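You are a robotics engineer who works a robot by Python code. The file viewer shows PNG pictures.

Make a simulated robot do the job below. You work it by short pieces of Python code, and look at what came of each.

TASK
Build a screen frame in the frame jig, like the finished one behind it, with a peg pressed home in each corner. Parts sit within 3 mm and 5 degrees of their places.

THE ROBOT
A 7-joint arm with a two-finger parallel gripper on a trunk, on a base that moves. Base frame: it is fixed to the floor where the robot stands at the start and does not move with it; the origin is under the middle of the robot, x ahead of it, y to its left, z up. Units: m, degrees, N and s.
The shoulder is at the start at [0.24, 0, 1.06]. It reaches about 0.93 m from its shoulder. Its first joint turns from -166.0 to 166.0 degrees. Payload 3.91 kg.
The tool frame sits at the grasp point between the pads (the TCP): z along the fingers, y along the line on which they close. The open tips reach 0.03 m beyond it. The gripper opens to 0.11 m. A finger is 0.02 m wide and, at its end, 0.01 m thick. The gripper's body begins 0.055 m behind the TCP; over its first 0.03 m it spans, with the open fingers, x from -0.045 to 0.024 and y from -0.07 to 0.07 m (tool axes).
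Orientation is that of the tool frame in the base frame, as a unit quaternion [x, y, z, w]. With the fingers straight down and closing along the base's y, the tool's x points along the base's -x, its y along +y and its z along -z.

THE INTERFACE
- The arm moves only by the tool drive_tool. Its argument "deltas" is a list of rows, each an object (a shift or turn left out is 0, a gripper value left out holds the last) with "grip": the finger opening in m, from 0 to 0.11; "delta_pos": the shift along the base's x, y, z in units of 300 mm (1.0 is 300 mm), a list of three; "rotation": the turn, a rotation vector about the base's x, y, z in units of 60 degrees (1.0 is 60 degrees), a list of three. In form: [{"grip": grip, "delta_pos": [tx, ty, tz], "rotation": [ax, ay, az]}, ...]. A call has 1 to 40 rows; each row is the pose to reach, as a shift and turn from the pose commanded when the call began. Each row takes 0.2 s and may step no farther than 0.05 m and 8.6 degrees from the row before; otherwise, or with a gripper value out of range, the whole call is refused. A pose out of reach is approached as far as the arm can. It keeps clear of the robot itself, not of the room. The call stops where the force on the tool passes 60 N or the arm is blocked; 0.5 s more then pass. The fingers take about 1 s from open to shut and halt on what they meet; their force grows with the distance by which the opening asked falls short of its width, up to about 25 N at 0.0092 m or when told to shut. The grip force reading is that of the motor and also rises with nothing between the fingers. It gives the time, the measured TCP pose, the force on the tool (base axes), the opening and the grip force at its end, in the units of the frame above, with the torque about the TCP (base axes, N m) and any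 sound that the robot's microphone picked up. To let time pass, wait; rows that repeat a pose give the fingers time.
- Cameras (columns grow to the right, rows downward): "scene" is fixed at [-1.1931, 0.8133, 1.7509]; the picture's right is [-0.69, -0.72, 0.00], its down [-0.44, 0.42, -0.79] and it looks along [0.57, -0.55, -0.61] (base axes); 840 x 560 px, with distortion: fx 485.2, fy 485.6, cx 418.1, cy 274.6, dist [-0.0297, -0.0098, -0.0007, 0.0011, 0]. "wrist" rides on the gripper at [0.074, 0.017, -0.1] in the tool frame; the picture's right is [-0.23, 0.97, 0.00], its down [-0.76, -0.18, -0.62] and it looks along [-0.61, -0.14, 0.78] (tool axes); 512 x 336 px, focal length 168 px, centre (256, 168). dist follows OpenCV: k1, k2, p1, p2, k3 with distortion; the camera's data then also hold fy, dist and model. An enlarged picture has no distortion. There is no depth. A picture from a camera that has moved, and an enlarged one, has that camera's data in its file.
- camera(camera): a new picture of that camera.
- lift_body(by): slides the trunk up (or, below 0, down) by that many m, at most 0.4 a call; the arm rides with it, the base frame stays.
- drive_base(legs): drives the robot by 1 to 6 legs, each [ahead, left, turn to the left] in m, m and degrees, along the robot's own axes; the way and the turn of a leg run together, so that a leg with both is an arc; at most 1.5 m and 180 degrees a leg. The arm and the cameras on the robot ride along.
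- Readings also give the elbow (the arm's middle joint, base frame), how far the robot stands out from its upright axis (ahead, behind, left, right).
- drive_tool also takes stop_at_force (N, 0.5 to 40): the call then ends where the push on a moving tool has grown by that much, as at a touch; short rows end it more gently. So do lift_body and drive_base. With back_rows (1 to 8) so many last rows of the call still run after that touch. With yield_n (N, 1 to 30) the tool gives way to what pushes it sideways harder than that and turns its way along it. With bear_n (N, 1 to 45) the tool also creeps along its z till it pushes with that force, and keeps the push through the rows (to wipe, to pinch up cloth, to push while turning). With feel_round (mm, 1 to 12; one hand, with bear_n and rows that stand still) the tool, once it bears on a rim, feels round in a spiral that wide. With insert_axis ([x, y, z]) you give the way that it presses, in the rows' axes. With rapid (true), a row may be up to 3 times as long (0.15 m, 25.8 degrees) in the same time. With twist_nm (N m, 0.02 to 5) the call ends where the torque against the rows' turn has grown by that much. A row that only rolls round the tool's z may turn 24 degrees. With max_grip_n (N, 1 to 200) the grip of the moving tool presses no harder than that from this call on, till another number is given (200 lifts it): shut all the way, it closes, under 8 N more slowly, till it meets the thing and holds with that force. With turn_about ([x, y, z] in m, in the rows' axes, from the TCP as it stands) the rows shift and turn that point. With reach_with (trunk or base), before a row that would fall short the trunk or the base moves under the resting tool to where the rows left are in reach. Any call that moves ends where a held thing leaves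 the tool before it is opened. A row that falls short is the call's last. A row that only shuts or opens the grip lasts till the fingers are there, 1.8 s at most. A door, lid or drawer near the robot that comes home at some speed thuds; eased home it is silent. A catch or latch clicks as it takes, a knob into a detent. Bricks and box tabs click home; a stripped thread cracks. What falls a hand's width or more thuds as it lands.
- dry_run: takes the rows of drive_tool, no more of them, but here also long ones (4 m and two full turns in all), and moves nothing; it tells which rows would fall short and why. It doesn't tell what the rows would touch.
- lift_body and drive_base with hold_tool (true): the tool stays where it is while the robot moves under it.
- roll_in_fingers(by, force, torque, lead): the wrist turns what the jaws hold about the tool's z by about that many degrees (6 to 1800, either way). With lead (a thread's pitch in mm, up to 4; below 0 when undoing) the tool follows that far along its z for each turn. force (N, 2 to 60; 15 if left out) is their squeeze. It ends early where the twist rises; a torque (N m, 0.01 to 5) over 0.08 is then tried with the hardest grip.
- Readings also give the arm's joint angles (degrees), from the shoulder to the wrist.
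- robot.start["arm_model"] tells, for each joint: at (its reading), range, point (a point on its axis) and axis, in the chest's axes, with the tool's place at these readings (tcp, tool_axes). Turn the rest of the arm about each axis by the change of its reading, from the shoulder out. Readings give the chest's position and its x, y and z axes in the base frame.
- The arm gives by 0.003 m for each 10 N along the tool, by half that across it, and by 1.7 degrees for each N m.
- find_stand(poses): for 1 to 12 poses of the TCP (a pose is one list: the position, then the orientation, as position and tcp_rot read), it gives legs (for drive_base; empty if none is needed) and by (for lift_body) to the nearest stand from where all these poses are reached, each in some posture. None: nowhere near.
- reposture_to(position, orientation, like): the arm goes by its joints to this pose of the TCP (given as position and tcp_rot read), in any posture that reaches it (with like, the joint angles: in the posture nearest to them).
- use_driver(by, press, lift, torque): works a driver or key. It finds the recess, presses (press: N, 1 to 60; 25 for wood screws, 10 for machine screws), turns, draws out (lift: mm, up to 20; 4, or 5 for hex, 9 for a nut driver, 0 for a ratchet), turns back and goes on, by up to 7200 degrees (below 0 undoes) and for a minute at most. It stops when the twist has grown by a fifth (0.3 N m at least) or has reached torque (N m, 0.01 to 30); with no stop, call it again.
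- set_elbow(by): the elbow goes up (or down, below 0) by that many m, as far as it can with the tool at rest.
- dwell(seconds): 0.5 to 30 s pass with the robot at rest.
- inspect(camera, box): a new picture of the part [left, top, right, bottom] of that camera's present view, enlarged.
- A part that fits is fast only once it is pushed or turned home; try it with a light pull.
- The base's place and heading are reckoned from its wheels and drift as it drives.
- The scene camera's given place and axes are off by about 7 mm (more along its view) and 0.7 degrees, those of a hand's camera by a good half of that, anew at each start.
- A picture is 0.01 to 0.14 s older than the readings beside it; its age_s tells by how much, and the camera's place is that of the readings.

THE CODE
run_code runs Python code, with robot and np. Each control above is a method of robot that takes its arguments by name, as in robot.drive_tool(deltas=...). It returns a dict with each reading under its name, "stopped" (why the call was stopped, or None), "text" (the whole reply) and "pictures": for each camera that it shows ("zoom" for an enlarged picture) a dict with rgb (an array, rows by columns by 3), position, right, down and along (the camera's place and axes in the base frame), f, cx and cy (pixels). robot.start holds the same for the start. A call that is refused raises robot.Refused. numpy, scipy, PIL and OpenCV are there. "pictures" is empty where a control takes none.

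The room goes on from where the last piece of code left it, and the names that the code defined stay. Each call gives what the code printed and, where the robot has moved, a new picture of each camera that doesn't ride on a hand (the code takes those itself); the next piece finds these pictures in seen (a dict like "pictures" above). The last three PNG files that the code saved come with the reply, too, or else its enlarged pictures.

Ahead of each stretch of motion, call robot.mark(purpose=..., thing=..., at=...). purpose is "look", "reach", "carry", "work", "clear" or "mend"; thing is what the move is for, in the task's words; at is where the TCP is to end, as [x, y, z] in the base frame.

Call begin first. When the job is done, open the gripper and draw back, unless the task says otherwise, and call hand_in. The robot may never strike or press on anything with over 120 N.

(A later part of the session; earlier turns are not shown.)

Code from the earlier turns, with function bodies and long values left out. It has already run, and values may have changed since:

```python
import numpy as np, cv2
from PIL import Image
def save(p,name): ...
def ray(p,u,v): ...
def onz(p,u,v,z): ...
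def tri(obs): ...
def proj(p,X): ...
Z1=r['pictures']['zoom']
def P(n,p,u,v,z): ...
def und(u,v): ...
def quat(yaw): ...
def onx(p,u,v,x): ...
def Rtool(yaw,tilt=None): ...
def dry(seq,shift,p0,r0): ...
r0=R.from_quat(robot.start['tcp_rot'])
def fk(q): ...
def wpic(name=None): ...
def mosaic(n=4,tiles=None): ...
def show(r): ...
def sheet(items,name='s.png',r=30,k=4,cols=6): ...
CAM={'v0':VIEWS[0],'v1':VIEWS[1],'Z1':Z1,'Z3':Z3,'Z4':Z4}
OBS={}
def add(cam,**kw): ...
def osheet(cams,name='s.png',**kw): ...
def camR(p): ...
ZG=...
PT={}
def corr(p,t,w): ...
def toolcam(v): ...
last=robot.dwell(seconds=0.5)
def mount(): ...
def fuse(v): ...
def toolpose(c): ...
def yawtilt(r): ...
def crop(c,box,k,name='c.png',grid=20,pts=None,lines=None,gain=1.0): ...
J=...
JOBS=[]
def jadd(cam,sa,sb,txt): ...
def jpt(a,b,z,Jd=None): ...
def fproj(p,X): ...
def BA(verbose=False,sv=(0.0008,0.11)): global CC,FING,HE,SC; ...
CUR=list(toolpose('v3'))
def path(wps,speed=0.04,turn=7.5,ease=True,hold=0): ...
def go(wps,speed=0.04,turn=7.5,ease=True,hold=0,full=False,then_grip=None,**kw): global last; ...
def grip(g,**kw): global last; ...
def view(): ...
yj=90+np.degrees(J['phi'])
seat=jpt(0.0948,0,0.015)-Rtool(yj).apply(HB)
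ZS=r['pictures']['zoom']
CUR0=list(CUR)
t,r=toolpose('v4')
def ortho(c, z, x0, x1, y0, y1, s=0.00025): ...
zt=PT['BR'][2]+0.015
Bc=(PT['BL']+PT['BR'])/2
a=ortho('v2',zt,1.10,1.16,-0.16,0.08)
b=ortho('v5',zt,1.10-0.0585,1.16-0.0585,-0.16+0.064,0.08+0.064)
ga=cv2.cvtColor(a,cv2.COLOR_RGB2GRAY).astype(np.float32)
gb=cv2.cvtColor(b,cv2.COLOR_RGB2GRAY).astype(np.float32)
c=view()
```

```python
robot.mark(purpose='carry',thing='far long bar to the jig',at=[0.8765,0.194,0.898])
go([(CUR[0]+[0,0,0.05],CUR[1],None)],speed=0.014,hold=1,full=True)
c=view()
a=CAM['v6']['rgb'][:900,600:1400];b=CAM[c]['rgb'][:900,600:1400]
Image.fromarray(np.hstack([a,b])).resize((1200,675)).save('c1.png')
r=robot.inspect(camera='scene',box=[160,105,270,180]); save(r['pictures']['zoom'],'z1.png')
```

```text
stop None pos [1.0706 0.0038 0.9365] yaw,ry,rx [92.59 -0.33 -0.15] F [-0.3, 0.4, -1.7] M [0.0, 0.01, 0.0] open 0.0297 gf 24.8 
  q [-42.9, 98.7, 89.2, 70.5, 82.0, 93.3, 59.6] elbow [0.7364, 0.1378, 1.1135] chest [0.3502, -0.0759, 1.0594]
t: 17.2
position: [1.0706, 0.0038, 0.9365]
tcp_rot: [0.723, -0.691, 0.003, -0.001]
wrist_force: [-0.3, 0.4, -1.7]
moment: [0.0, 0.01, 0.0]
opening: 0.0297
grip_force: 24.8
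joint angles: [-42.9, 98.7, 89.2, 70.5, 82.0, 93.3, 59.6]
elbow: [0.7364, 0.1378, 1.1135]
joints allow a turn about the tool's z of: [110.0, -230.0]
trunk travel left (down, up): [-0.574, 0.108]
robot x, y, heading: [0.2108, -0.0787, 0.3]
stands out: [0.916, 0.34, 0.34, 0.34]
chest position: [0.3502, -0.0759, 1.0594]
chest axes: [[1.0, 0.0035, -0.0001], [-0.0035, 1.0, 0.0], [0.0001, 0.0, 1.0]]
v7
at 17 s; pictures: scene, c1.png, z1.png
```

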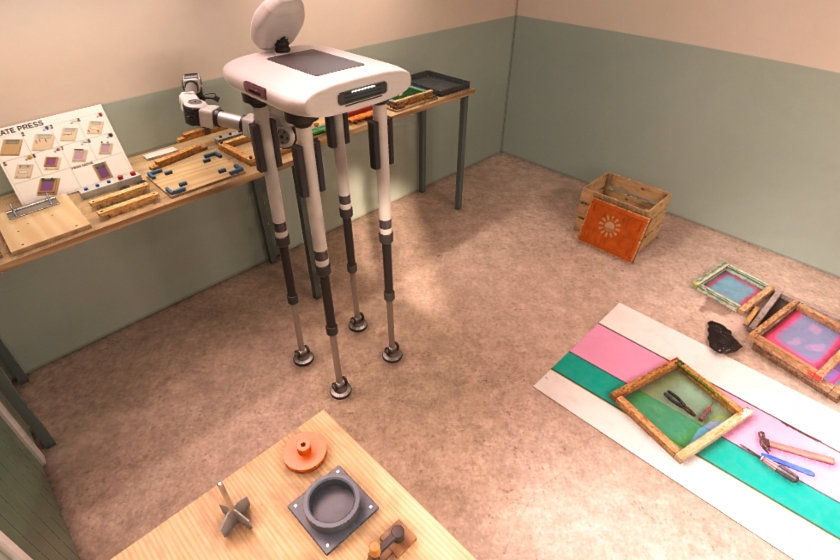

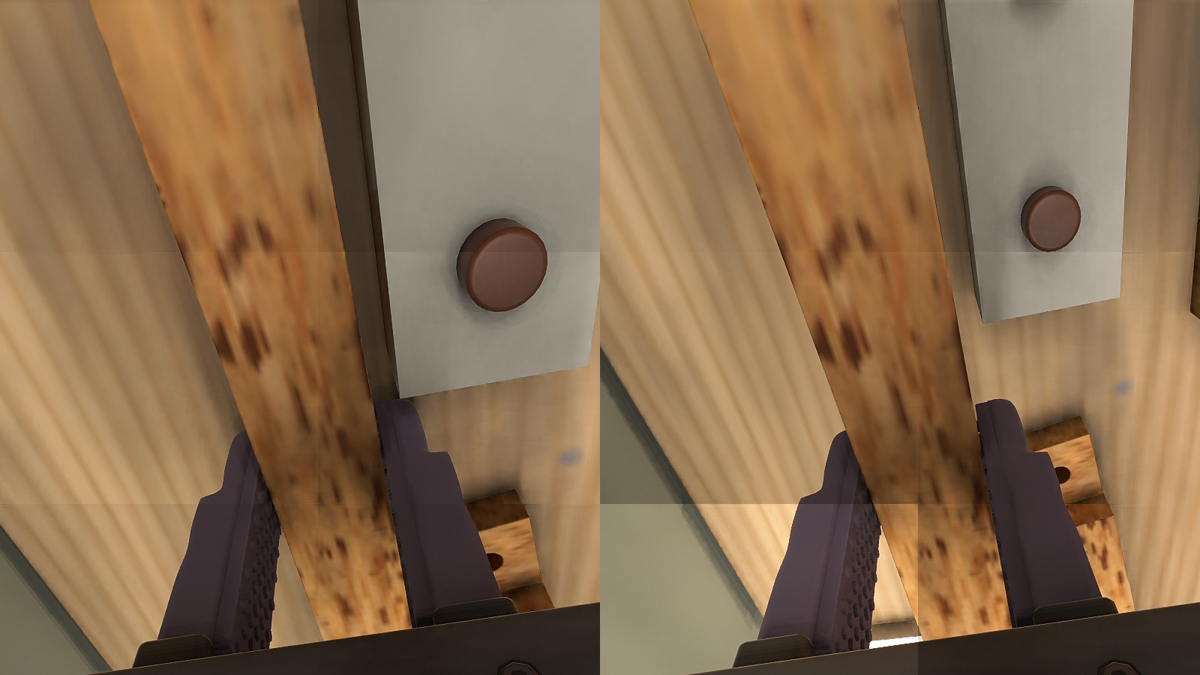

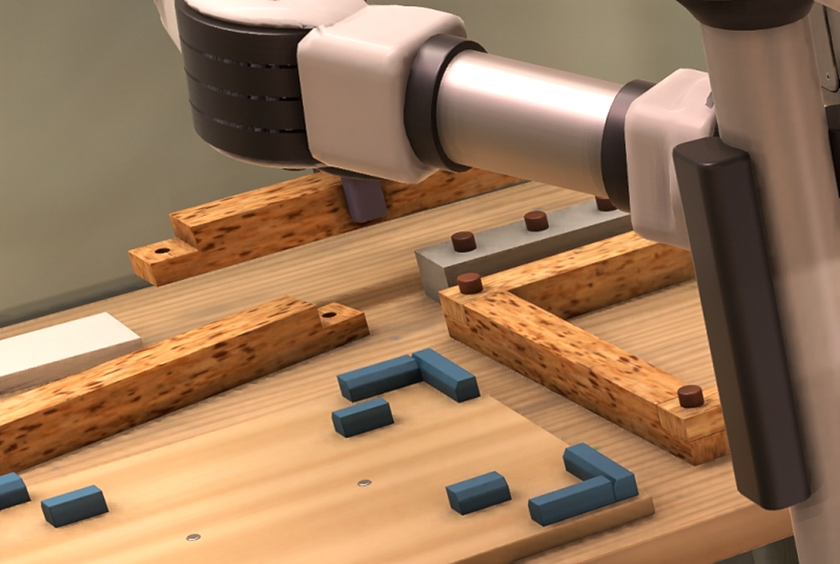

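```python
def tortho(c,z,x0=-0.06,x1=0.10,y0=-0.03,y1=0.03,s=0.0002):
    tc=toolcam(CAM[c]);xs=np.arange(x0,x1,s);ys=np.arange(y0,y1,s)
    Y,X=np.meshgrid(ys,xs,indexing='ij');P=np.stack([X,Y,np.full(X.shape,z)],-1)
    uv=fproj(tc,P).astype(np.float32)-0.5
    return cv2.remap(np.asarray(CAM[c]['rgb']).astype(np.uint8),uv[...,0],uv[...,1],cv2.INTER_CUBIC)
g=lambda a:cv2.cvtColor(a,cv2.COLOR_RGB2GRAY).astype(np.float32)
t4,r4=toolpose('v4');Bc=(PT['BL']+PT['BR'])/2;H4=r4.inv().apply(Bc-t4);print(H4)
A=g(tortho('v4',H4[2]-0.015));T=A[90:210,330:700];best=[]
for dz in np.arange(-0.008,0.002,0.0005):
    m=cv2.matchTemplate(g(tortho('v7',H4[2]-0.015+dz))[70:230,280:750],T,cv2.TM_CCOEFF_NORMED);_,mx,_,loc=cv2.minMaxLoc(m)
    best.append((mx,dz,(loc[0]-50)*0.0002,(loc[1]-20)*0.0002))
print(np.array(sorted(best)[::-1][:4]))
_,dz,dx,dy=max(best);HB=np.array([H4[0]+dx,0,H4[2]+dz]);print(HB)
tc=toolcam(CAM['v7'])
for u,v in [(720,0),(928,572),(1024,845),(1001,0),(1100,540)]: print(onz(tc,u,v,HB[2]-0.015))
yj=90+np.degrees(J['phi']);ac=(J['Ai']+J['Ii'])/2
seat=jpt(ac,0,0.015)-Rtool(yj).apply(HB);print('seat',seat,yj)
go([([1.04,0.05,0.945],Rtool(92.2),None),([0.92,0.175,0.943],Rtool(yj),None),(seat+[0,0,0.024],Rtool(yj),None)],speed=0.022,hold=1)
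c=view()
```

```text
[-0.0035  0.0009  0.0229]
[[ 0.9513 -0.0015  0.0052  0.    ]
 [ 0.9509 -0.0025  0.0054  0.0002]
 [ 0.9509 -0.002   0.0054  0.    ]
 [ 0.9503 -0.003   0.0056  0.0002]]
[0.0017 0.     0.0214]
[ 0.095  -0.0148  0.0064]
[ 0.0219 -0.0149  0.0064]
[-0.056  -0.0157  0.0064]
[0.088  0.0151 0.0064]
[0.0213 0.0154 0.0064]
seat [0.8762 0.1958 0.8997] 90.85970047851028
stop None pos [0.8765 0.1983 0.9243] yaw,ry,rx [91.13 -0.   -0.16] F [0.1, 1.0, -1.8] M [-0.04, 0.02, -0.01] open 0.0297 gf 24.9 
  q [-83.8, 97.7, 86.0, 101.3, 81.5, 92.4, 71.1] elbow [0.5235, 0.2767, 1.1098] chest [0.3502, -0.0758, 1.0594]
v8
at 21 s; pictures: scene
```

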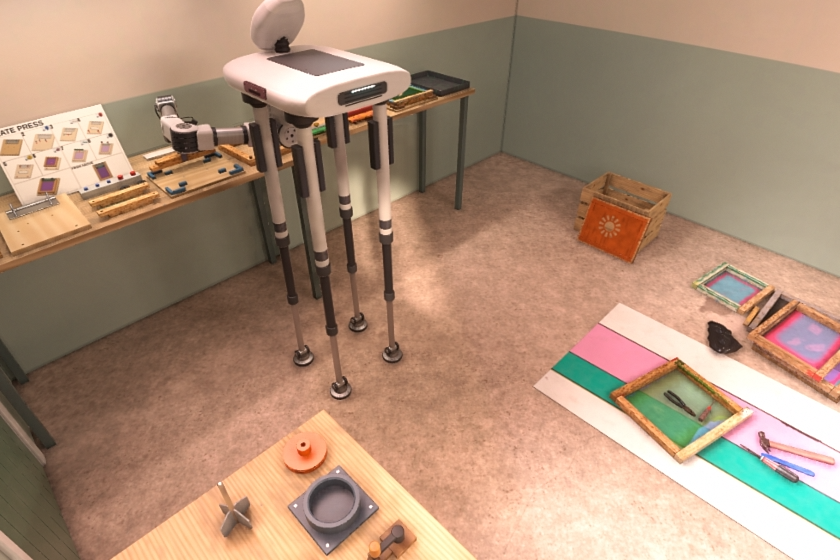

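View /workdir/runs/start0/view8.jpg

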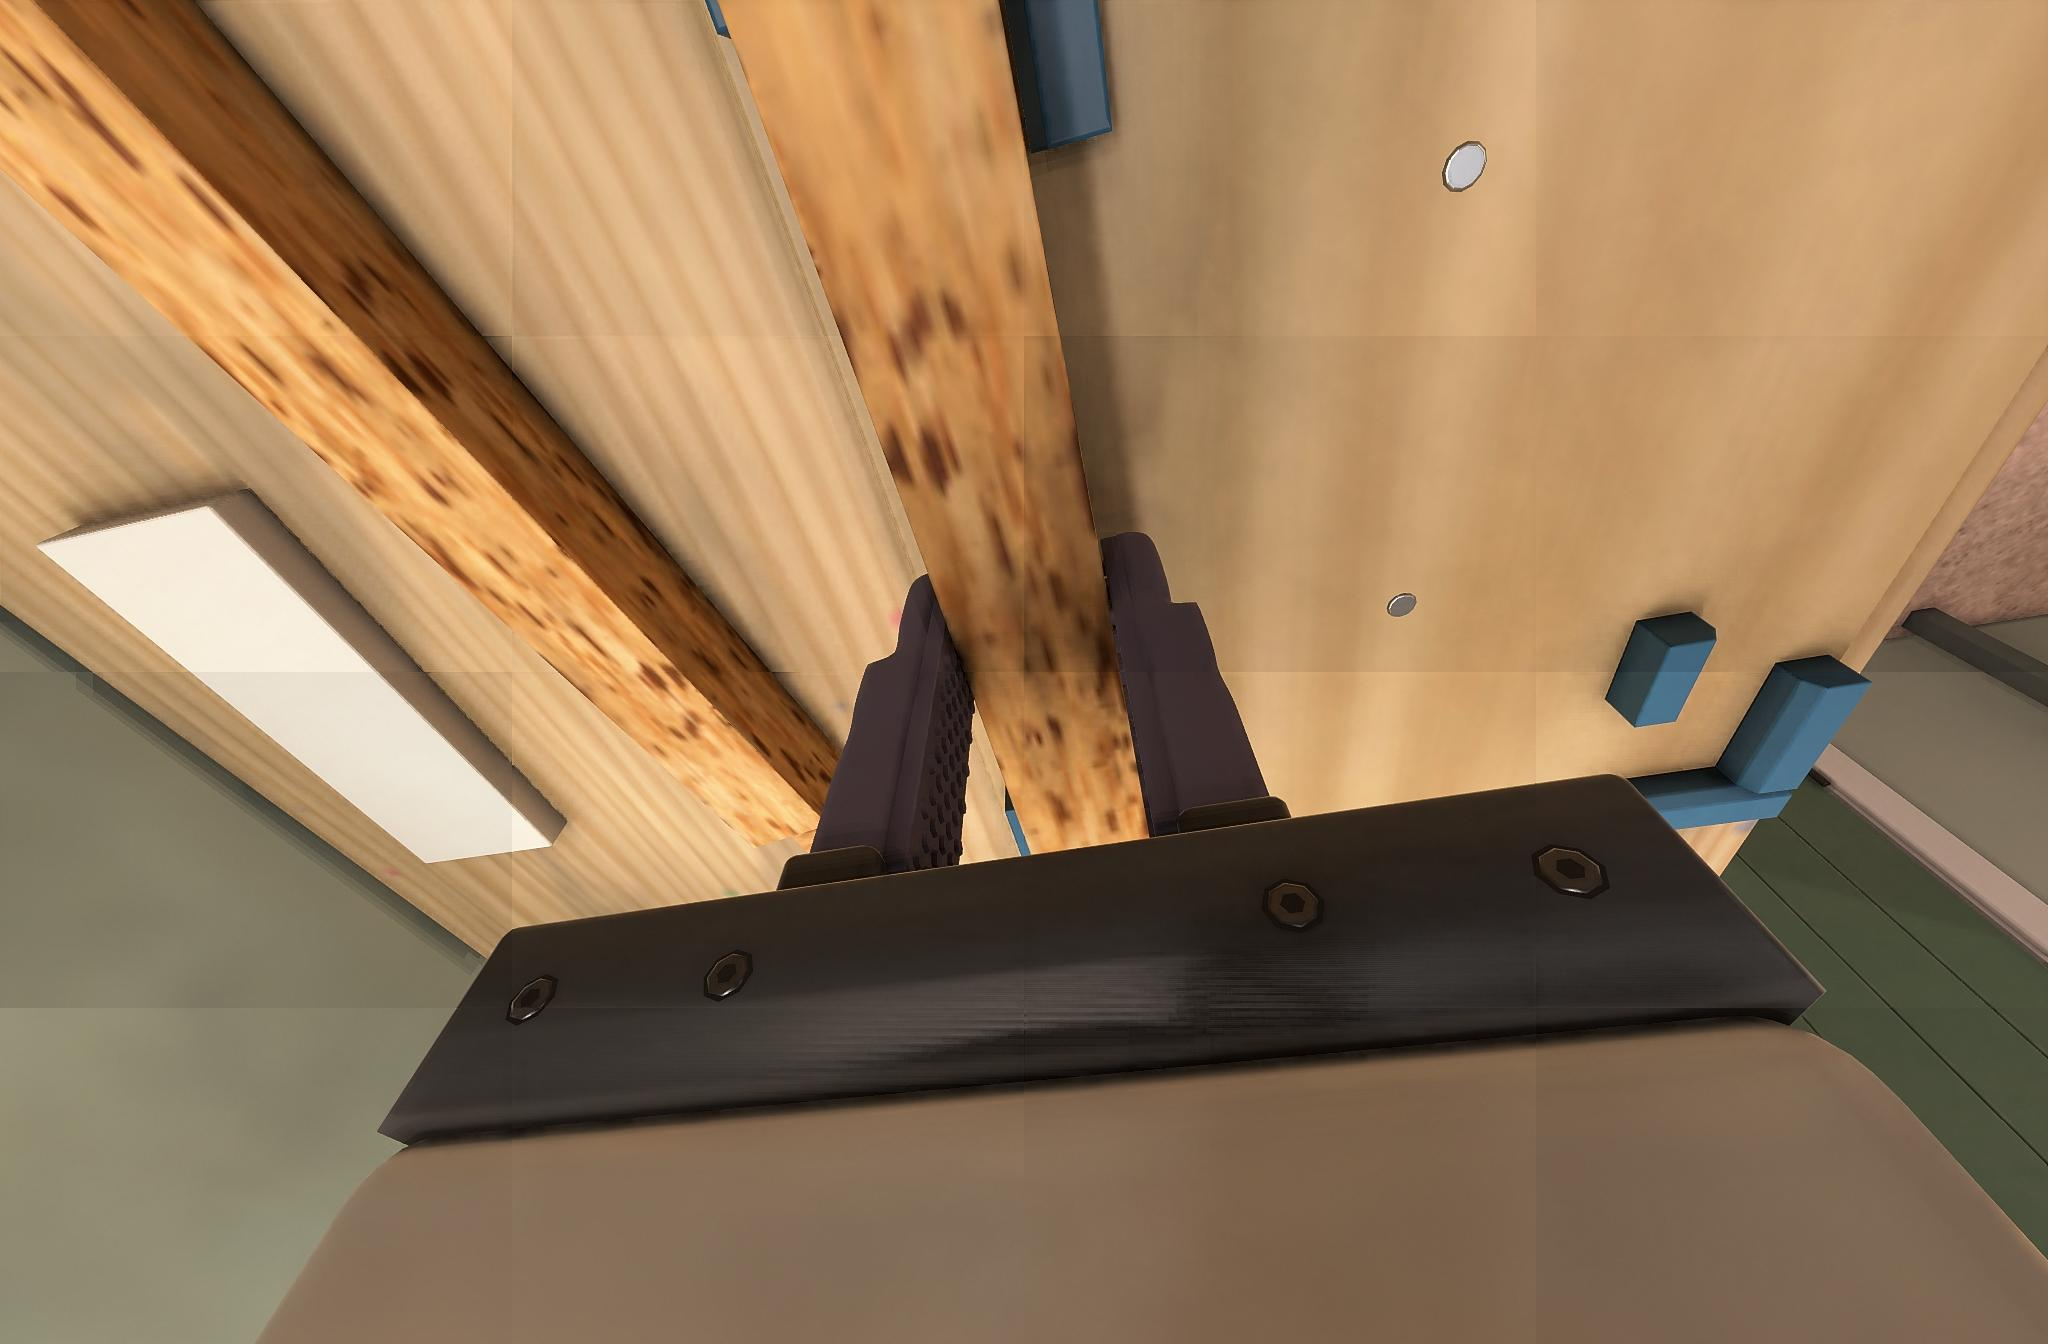

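```python
add('v8',sR=(1464.5,166),sL=(1402,604.5))
jadd('v8',-1,1,"Ii-w,I0,0:1637,619;Ii,I0,0:1692,612;Ii-w,I1,0:1606,699;Ii-w,I1,h:1636,727;Ii-c,I1,h:1676,721;Ii-w,I0,h:1671,646;Ai,Bs0,0:1776,662;Ai+w,Bs0,0:1829,655;Ai+w,Bs0,h:1871,681;Ai,Bi,0:1716,767;Ai+w,Bi+w,h:1777,817")
jadd('v8',1,-1,"Ii-w,I0,h:1112,130")
def jsheet(cam,name='s.png',r=15,k=6,cols=8):
    sheet([(f'{sa},{sb}:{t}',CAM[c],*uv) for c,sa,sb,_,t,uv in JOBS if c==cam]+[(n,CAM[c],*uv) for (c,n),uv in OBS.items() if c==cam],name,r,k,cols)
jsheet('v8',r=25,k=4,cols=7)
BA()
t,r=toolpose('v8');print(t,yawtilt(r))
def injig(p): 
    d=np.array(p)-jpt(0,0,0);c,s=np.cos(J['phi']),np.sin(J['phi']);return np.array([c*d[0]+s*d[1],-s*d[0]+c*d[1],d[2]])
def inhand(c,ref='v4',Href=None):
    A=g(tortho(ref,Href[2]-0.015));out=[]
    for (j0,j1) in ((330,700),(400,560),(560,740),(60,300)):
        T=A[105:195,j0:j1];best=[]
        for dz in (np.arange(-0.005,0.003,0.0005) if not out else [out[0][1]]):
            m=cv2.matchTemplate(g(tortho(c,Href[2]-0.015+dz))[85:215,j0-50:j1+50],T,cv2.TM_CCOEFF_NORMED);_,mx,_,loc=cv2.minMaxLoc(m)
            best.append((mx,dz,(loc[0]-50)*0.0002,(loc[1]-20)*0.0002))
        out.append(max(best))
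    print(np.array(out))
inhand('v8','v7',HB)
print('bar centre in jig',injig(t+r.apply(HB)),'ends',injig(t+r.apply(HB+[0.14,0,0])),injig(t+r.apply(HB-[0.14,0,0])),'want a',(J['Ai']+J['Ii'])/2)
rr=robot.inspect(camera='scene',box=[140,130,240,197]); ZS=rr['pictures']['zoom'];CAM['ZS']=ZS;CC['ZS']=corr(ZS,SC[:3],SC[3:])
crop('ZS',(0,0,840,564),1.5,'z1.png',grid=50,pts=[t+r.apply(HB+[0.125,0,0]),t+r.apply(HB-[0.125,0,0]),PT['AL'],PT['sL'],PT['sR']])
```

```text
cost 38.5 HE t(tool) mm [ 1.5169 -2.2063  3.359 ] rot [ 0.3062  0.0582 -0.1065] finger [0.0098 0.0286 0.0006]
v5 [-0.9 -0.5 -0.2] [-0.01  0.02  0.01]
v8 [-0.1  0.2 -0.3] [0.02 0.05 0.03]
jig {'cx': 0.781, 'cy': 0.1927, 'phi': 0.0149, 'z0': 0.8632, 'Ai': 0.1107, 'Bi': 0.1405, 'w': 0.014, 'h': 0.0128, 'c': 0.0031, 'd': 0.0047, 'Ae0': 0.0656, 'Bs0': 0.0957, 'Ii': 0.0795, 'I0': 0.0701, 'I1': 0.1} phi deg 0.85 sd [0.7 0.9 1.9 2. ]
big res [('v0', 'blkNL', [2.2, -0.8]), ('v1', 'tRf', [0.5, -2.6])]
[0.8759 0.1982 0.9254] [91.18  0.1  -0.21]
[[ 0.985  -0.      0.      0.    ]
 [ 0.984  -0.      0.      0.    ]
 [ 0.986  -0.      0.      0.    ]
 [ 0.9273 -0.      0.      0.    ]]
bar centre in jig [0.0948 0.0023 0.0408] ends [ 0.0956 -0.1377  0.0413] [0.0941 0.1423 0.0403] want a 0.09514384775501936
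at 21 s; pictures: s.png, z1.png
```

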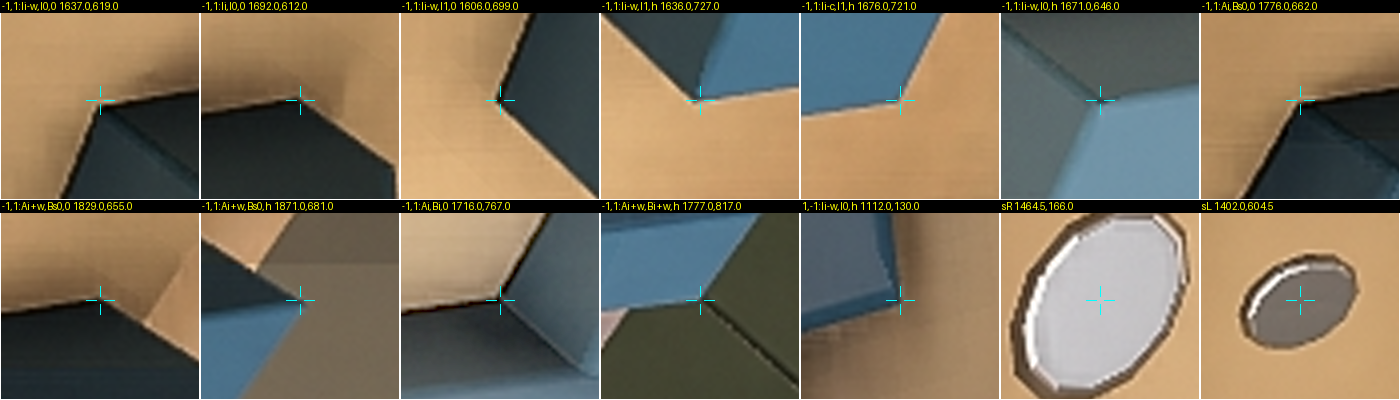

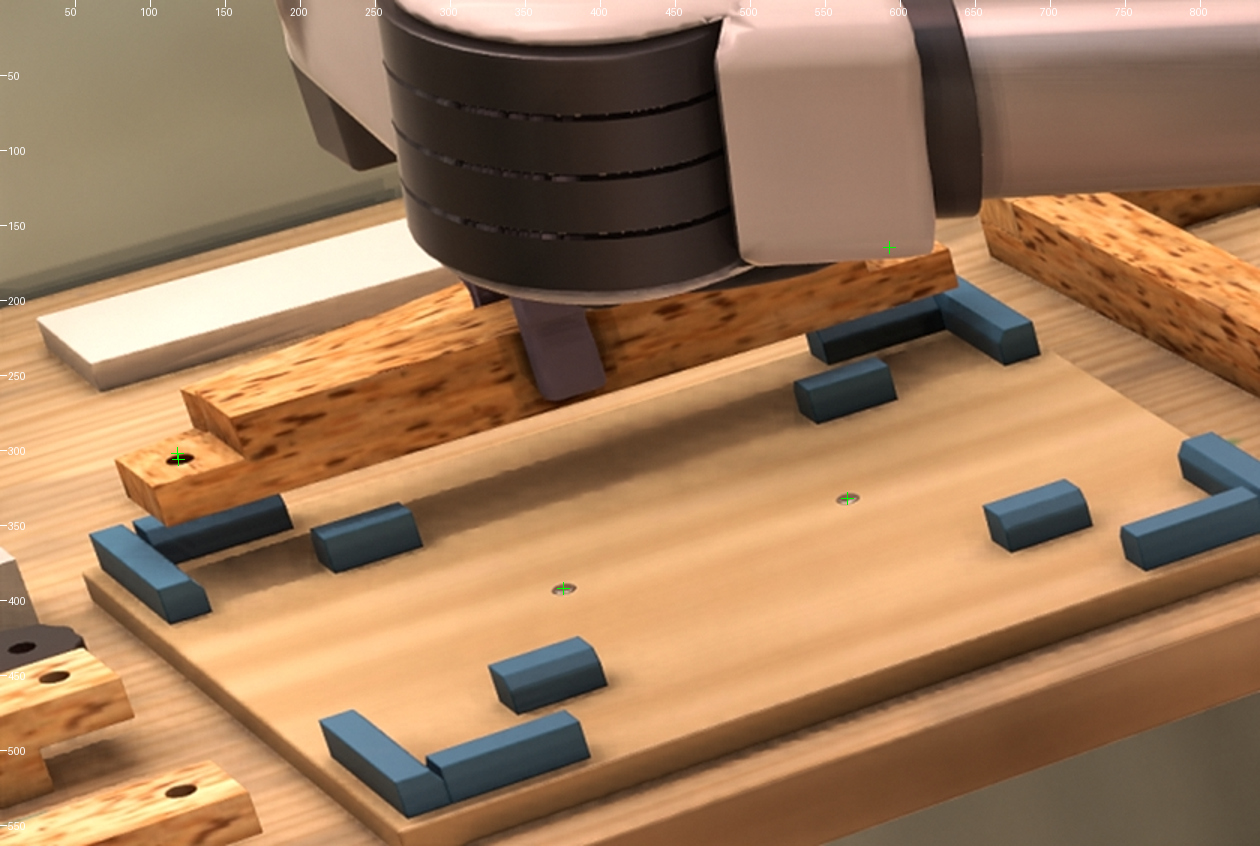

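```python
CUR[:]=toolpose('v8')
yj=90+np.degrees(J['phi']);ac=(J['Ai']+J['Ii'])/2
seat=jpt(ac,0.0002,0.015)-Rtool(yj).apply(HB);print('seat',seat)
go([(seat+[0,0,0.017],Rtool(yj),None),(seat+[0,0,-0.003],Rtool(yj),None)],speed=0.004,stop_at_force=6,full=True)
def sz(box,name='z1.png',k=1.5,pts=None,lines=None,grid=50):
    rr=robot.inspect(camera='scene',box=box); z=rr['pictures']['zoom'];CAM['ZS']=z;CC['ZS']=corr(z,SC[:3],SC[3:])
    h,w=z['rgb'].shape[:2];crop('ZS',(0,0,w,h),k,name,grid=grid,pts=pts,lines=lines)
sz([140,130,240,197],pts=[jpt(ac,0.125,0.015),jpt(ac,-0.125,0.015)])
```

```text
seat [0.8762 0.196  0.8996]
stop stopped in row 9: the force on the tool changed by as much as was asked; the commanded pose now lies on the row's line, as far along as the tool got pos [0.876  0.1969 0.8985] yaw,ry,rx [90.81 -0.41 -0.08] F [0.3, -0.1, 0.8] M [0.02, 0.01, -0.01] open 0.0297 gf 24.8 
  q [-84.1, 95.8, 88.2, 102.6, 83.9, 90.1, 70.8] elbow [0.5214, 0.2761, 1.0958] chest [0.3501, -0.0758, 1.0594]
t: 23.2
position: [0.876, 0.1969, 0.8985]
tcp_rot: [0.712, -0.702, 0.003, -0.002]
wrist_force: [0.3, -0.1, 0.8]
moment: [0.02, 0.01, -0.01]
opening: 0.0297
grip_force: 24.8
joint angles: [-84.1, 95.8, 88.2, 102.6, 83.9, 90.1, 70.8]
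elbow: [0.5214, 0.2761, 1.0958]
joints allow a turn about the tool's z of: [100.0, -240.0]
trunk travel left (down, up): [-0.574, 0.108]
robot x, y, heading: [0.2107, -0.0787, 0.3]
stands out: [0.721, 0.34, 0.416, 0.34]
chest position: [0.3501, -0.0758, 1.0594]
chest axes: [[1.0, 0.0036, 0.0], [-0.0036, 1.0, 0.0], [0.0, 0.0, 1.0]]
stopped in row 9: the force on the tool changed by as much as was asked; the commanded pose now lies on the row's line, as far along as the tool got
at 23 s; pictures: scene, z1.png
```

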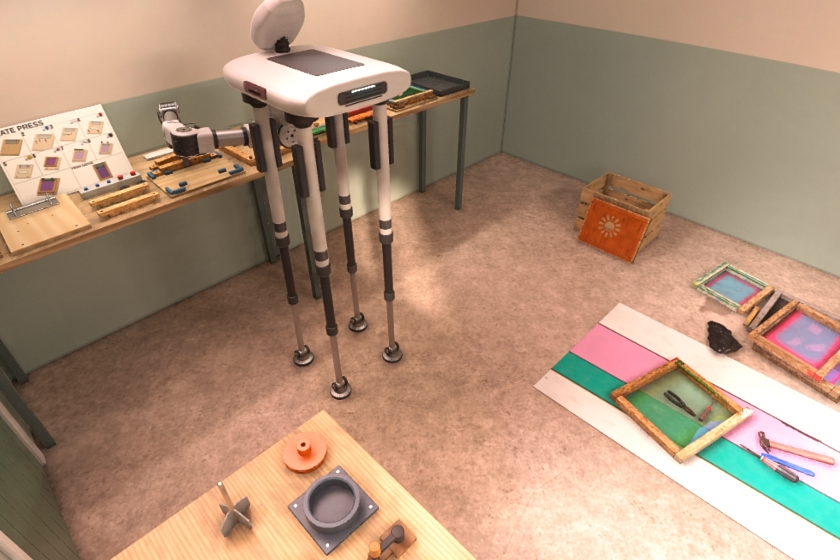

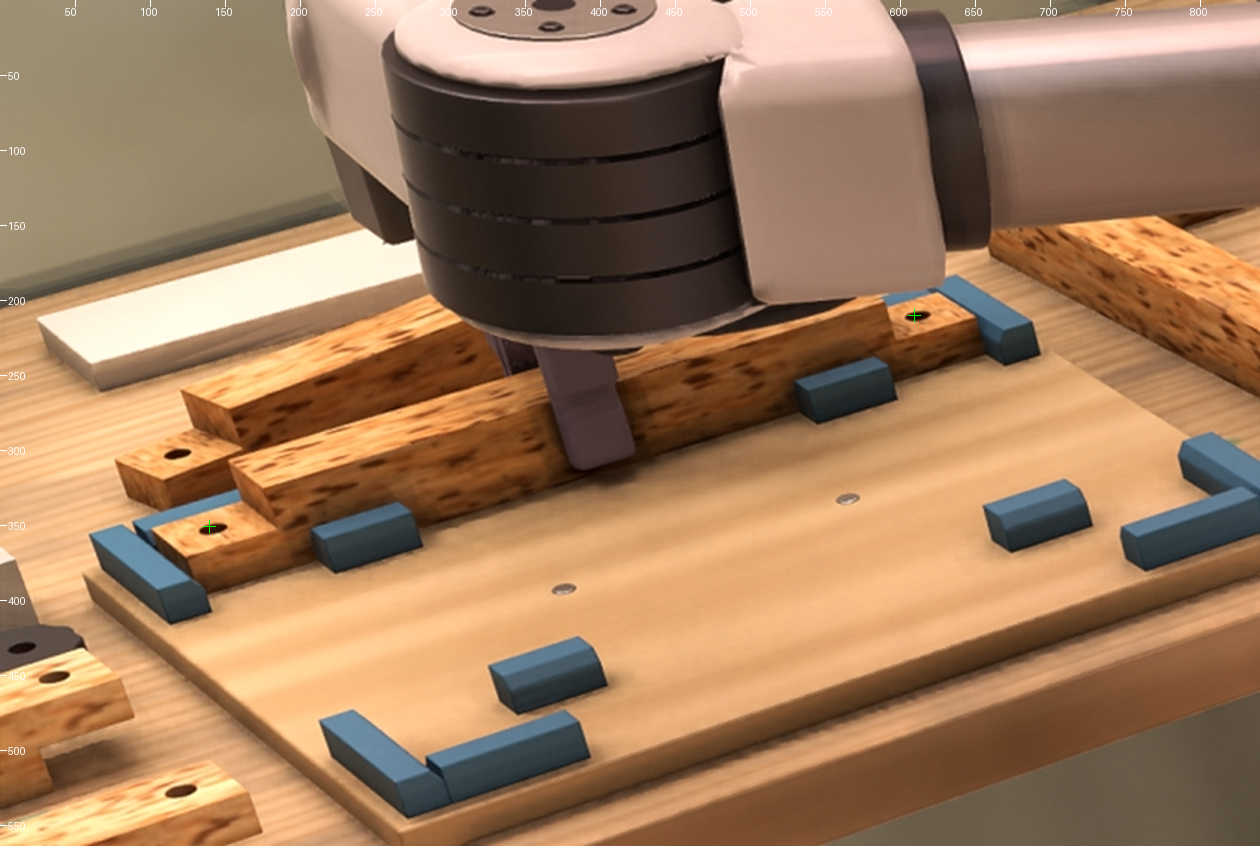

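```python
zt=PT['AR'][2]+0.015
E1=[onz(CC['v8'],u,v,zt) for u,v in [(0,175),(400,530),(755,847)]];E2=[onz(CC['v8'],u,v,zt) for u,v in [(33,0),(400,385),(812,815)]]
E3=[onz(CC['v5'],u,v,zt) for u,v in [(1126,652),(1199,831),(1220,622),(1276,820)]]
for e in E1+E2+E3: print(e)
CC['Z1']=corr(Z1,SC[:3],SC[3:]);AL=onz(CC['Z1'],134.3,313.6,PT['AR'][2]);print(PT['AR'],AL,np.linalg.norm(AL-PT['AR']))
d=AL-PT['AR'];d/=np.linalg.norm(d);Ac=PT['AR']+0.125*d;ya=np.degrees(np.arctan2(d[1],d[0]));print(Ac,ya)
n=np.array([d[1],-d[0],0]);print([(round(float((e-Ac)@d),4),round(float((e-Ac)@n),4)) for e in E1+E2+E3])
def bar_lines(C,yaw,L=0.11,z=0.015):
    d=np.array([np.cos(np.radians(yaw)),np.sin(np.radians(yaw)),0]);n=np.array([d[1],-d[0],0]);up=np.array([0,0,z])
    q=[C+up+a*L*d+b*0.015*n for a,b in((1,1),(1,-1),(-1,-1),(-1,1))]
    return [(q[i],q[(i+1)%4]) for i in range(4)]
crop('v8',(0,0,900,900),1.2,'c1.png',grid=100,lines=bar_lines(Ac,ya))
```

```text
[1.0329 0.0909 0.881 ]
[1.0167 0.1611 0.881 ]
[0.9887 0.285  0.881 ]
[1.0044 0.0753 0.881 ]
[0.9926 0.1339 0.881 ]
[0.9636 0.2736 0.881 ]
[1.0356 0.0713 0.881 ]
[1.0159 0.164  0.881 ]
[1.0066 0.0653 0.881 ]
[0.9865 0.1627 0.881 ]
[1.0244 0.0531 0.866 ] [0.9709 0.298  0.866 ] 0.25060202613257687
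[0.9977 0.1753 0.866 ] 102.31306321882157
[(-0.0899, 0.0164), (-0.0179, 0.0155), (0.1091, 0.0146), (-0.0991, -0.0147), (-0.0393, -0.0138), (0.1034, -0.0123), (-0.1096, 0.0148), (-0.0149, 0.0154), (-0.1093, -0.0148), (-0.0099, -0.0136)]
at 23 s; pictures: c1.png
```

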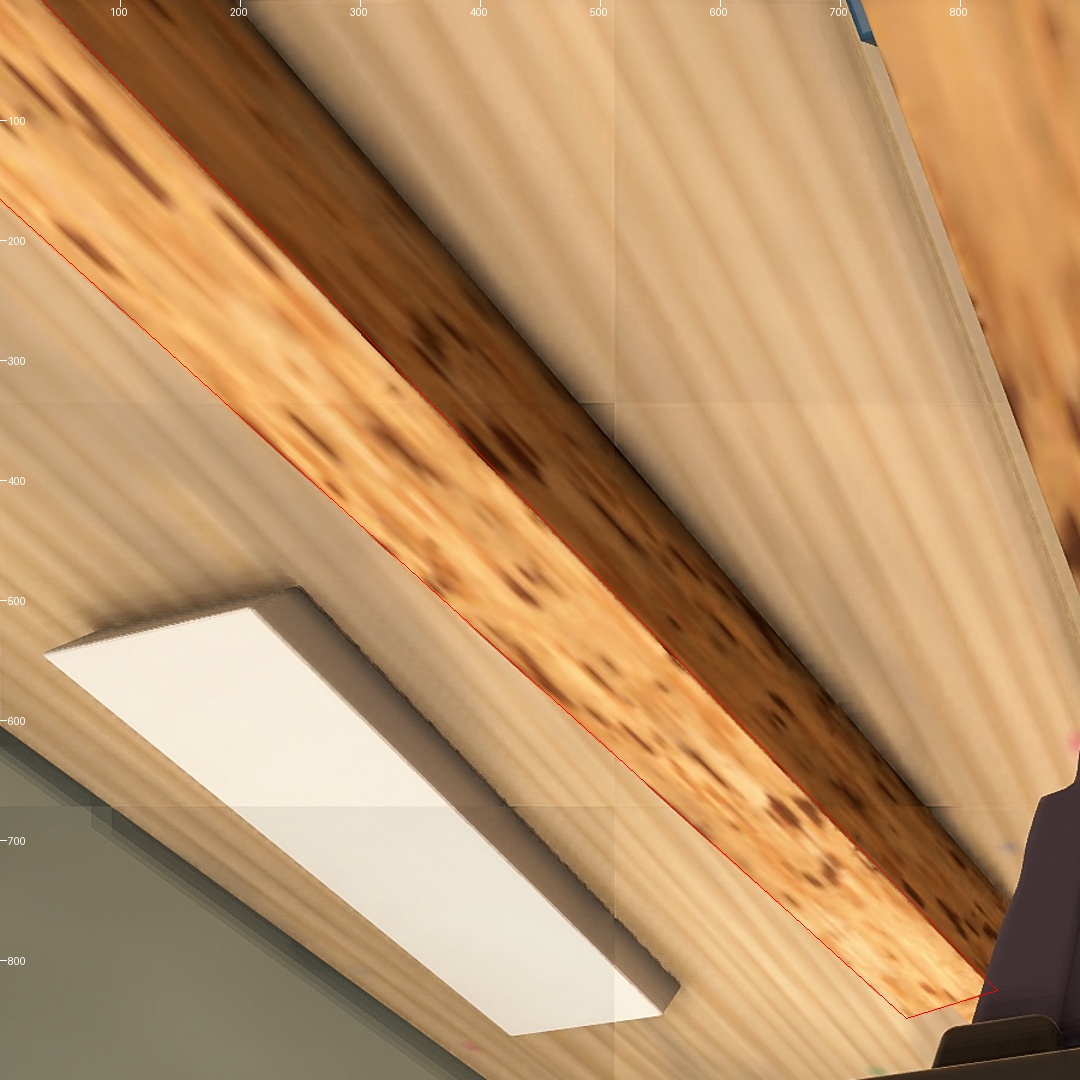

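```python
CUR[:]=[np.array([0.8760,0.1965,0.8992]),Rtool(yj)]
robot.mark(purpose='clear',thing='far long bar in the jig',at=[0.878,0.196,0.935])
grip(0.05)
robot.mark(purpose='reach',thing='second long bar',at=[0.998,0.1755,0.8865])
go([([0.877,0.1965,0.928],Rtool(yj),None),([0.90,0.192,0.943],Rtool(93),None),([0.975,0.179,0.938],Rtool(100.5),None),([0.9975,0.1755,0.915],Rtool(102.2),None),([0.998,0.1755,0.8865],Rtool(102.2),None)],speed=0.022)
assert not last['stopped'] and abs(last['wrist_force'][2])<3
grip(0.0)
c=view()
```

```text
stop None pos [0.8742 0.1949 0.8987] yaw,ry,rx [90.81 -0.08  0.24] F [0.5, 0.6, 0.3] M [0.01, 0.02, 0.01] open 0.0503 gf 0.0 
  q [-84.0, 96.0, 88.3, 102.8, 84.0, 90.3, 70.5] elbow [0.5227, 0.278, 1.0968] chest [0.3501, -0.0759, 1.0594]
stop None pos [0.996  0.1768 0.886 ] yaw,ry,rx [102.02  -0.22   0.27] F [0.2, 0.2, -0.3] M [0.01, -0.02, -0.02] open 0.0503 gf 0.0 
  q [-64.1, 95.4, 91.7, 79.0, 84.7, 89.1, 63.2] elbow [0.6365, 0.2311, 1.0916] chest [0.3502, -0.0758, 1.0594]
stop None pos [0.9961 0.1767 0.8863] yaw,ry,rx [102.02  -0.22   0.27] F [0.3, 0.1, 0.5] M [-0.01, 0.0, 0.0] open 0.0294 gf 25.4 
  q [-64.0, 95.4, 91.7, 79.0, 84.7, 89.1, 63.3] elbow [0.6377, 0.2295, 1.0909] chest [0.3501, -0.0759, 1.0594]
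v9
at 28 s; pictures: scene
```

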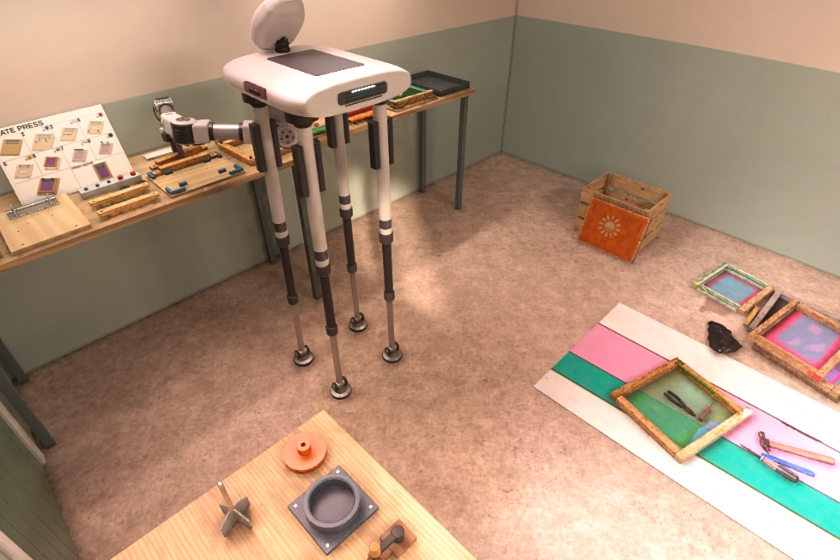

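View /workdir/runs/start0/view9.jpg

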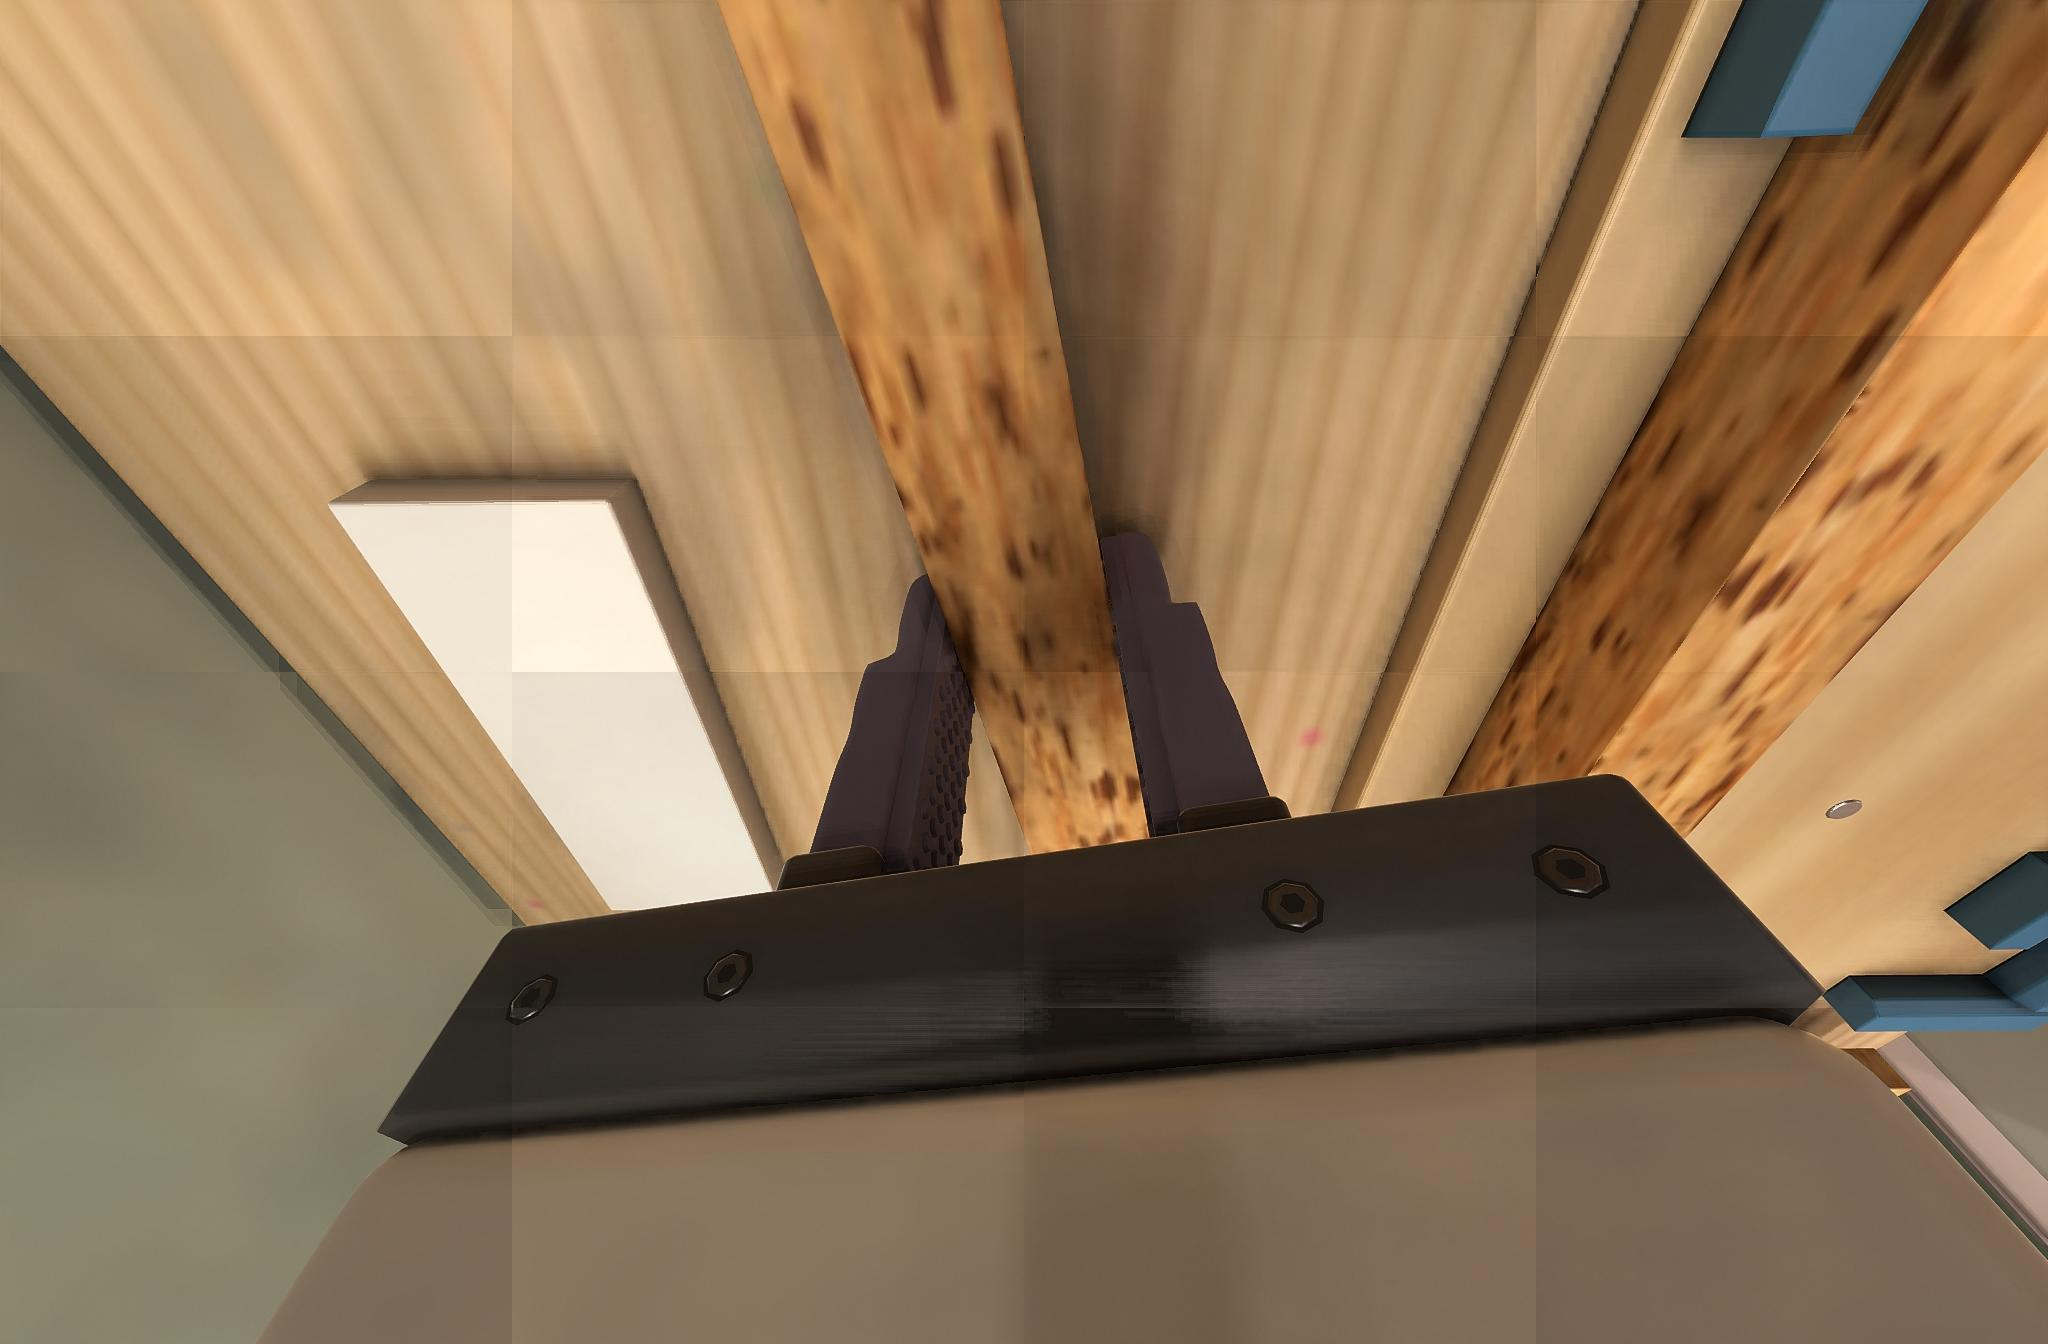

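```python
add('v9',w1=(329,503),w2=(611,503),sL=(1844,809));add('v8',w1=(36,545),w2=(210,506))
ZG['wh']=['w1','w2']
jadd('v9',1,-1,"Ai+w,Bs0,0:1682,137;Ai+w,Bs0,h:1763,137;Ai+c,Bs0,h:1854,134")
jadd('v9',-1,1,"Ii-w,I1,0:1944,910;Ii-w,I1,h:1990,949;Ae0,Bi,0:1853,977;Ae0,Bi+w,0:1823,994;Ae0,Bi+w,h:1858,1032;Ai,Bi,0:1984,974")
BA()
t,r=toolpose('v9');print(t,yawtilt(r))
d=np.array([np.cos(np.radians(102.25)),np.sin(np.radians(102.25)),0]);Ac=PT['AR']+0.125*d
HA=r.inv().apply(Ac-t);print(HA);HA[1]=0
tc=toolcam(CAM['v9'])
for u,v in [(718,0),(928,572),(1024,830),(1001,0),(1100,540)]: print(onz(tc,u,v,HA[2]-0.015))
CUR[:]=[t,r]
yj=90+np.degrees(J['phi']);ac=(J['Ai']+J['Ii'])/2
seat=jpt(-ac,0,0.015)-Rtool(yj).apply(HA);print('seat',seat)
wp=[(t+[0,0,0.03],r,None),([0.965,0.178,0.945],Rtool(100),None),([0.85,0.186,0.947],Rtool(94),None),([0.73,0.191,0.941],Rtool(yj),None),(seat+[0,0,0.023],Rtool(yj),None)]
txt=robot.dry_run(deltas=path(wp,0.022))['text'];print(txt);assert 'every row' in txt
robot.mark(purpose='carry',thing='second long bar to the jig',at=[float(a) for a in seat])
go(wp,speed=0.022,hold=1)
c=view()
```

```text
cost 50.3 HE t(tool) mm [ 1.5552 -2.249   3.332 ] rot [ 0.3118  0.0769 -0.1155] finger [0.0098 0.0286 0.0006]
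v8 [ 0.1  0.2 -0.3] [0.02 0.08 0.03]
v9 [-1.  -0.7  0. ] [ 0.04 -0.05  0.07]
jig {'cx': 0.7807, 'cy': 0.1927, 'phi': 0.0156, 'z0': 0.8633, 'Ai': 0.1108, 'Bi': 0.1406, 'w': 0.014, 'h': 0.0128, 'c': 0.0031, 'd': 0.0047, 'Ae0': 0.0658, 'Bs0': 0.0958, 'Ii': 0.0796, 'I0': 0.0702, 'I1': 0.1} phi deg 0.9 sd [0.6 0.8 1.9 2. ]
big res [('v0', 'blkNL', [2.2, -0.8]), ('v1', 'tRf', [0.5, -2.6]), ('v9', '-1,1:Ae0,Bi,0', [-2.0, -1.4])]
[0.9972 0.1748 0.8869] [102.02  -0.26   0.21]
[-0.0005 -0.0004  0.0209]
[ 0.0949 -0.015   0.0059]
[ 0.0222 -0.0147  0.0059]
[-0.0497 -0.0142  0.0059]
[0.088  0.015  0.0059]
[0.0216 0.0153 0.0059]
seat [0.6855 0.1908 0.8992]
every row is in reach
stop None pos [0.6853 0.1907 0.9207] yaw,ry,rx [90.97  0.08 -0.08] F [0.1, -0.4, -1.0] M [0.03, 0.02, -0.01] open 0.0294 gf 25.1 
  q [-114.6, 95.8, 80.7, 131.1, 79.3, 93.2, 72.0] elbow [0.3358, 0.2652, 1.0976] chest [0.3512, -0.0777, 1.0569]
v10
at 32 s; pictures: scene
```

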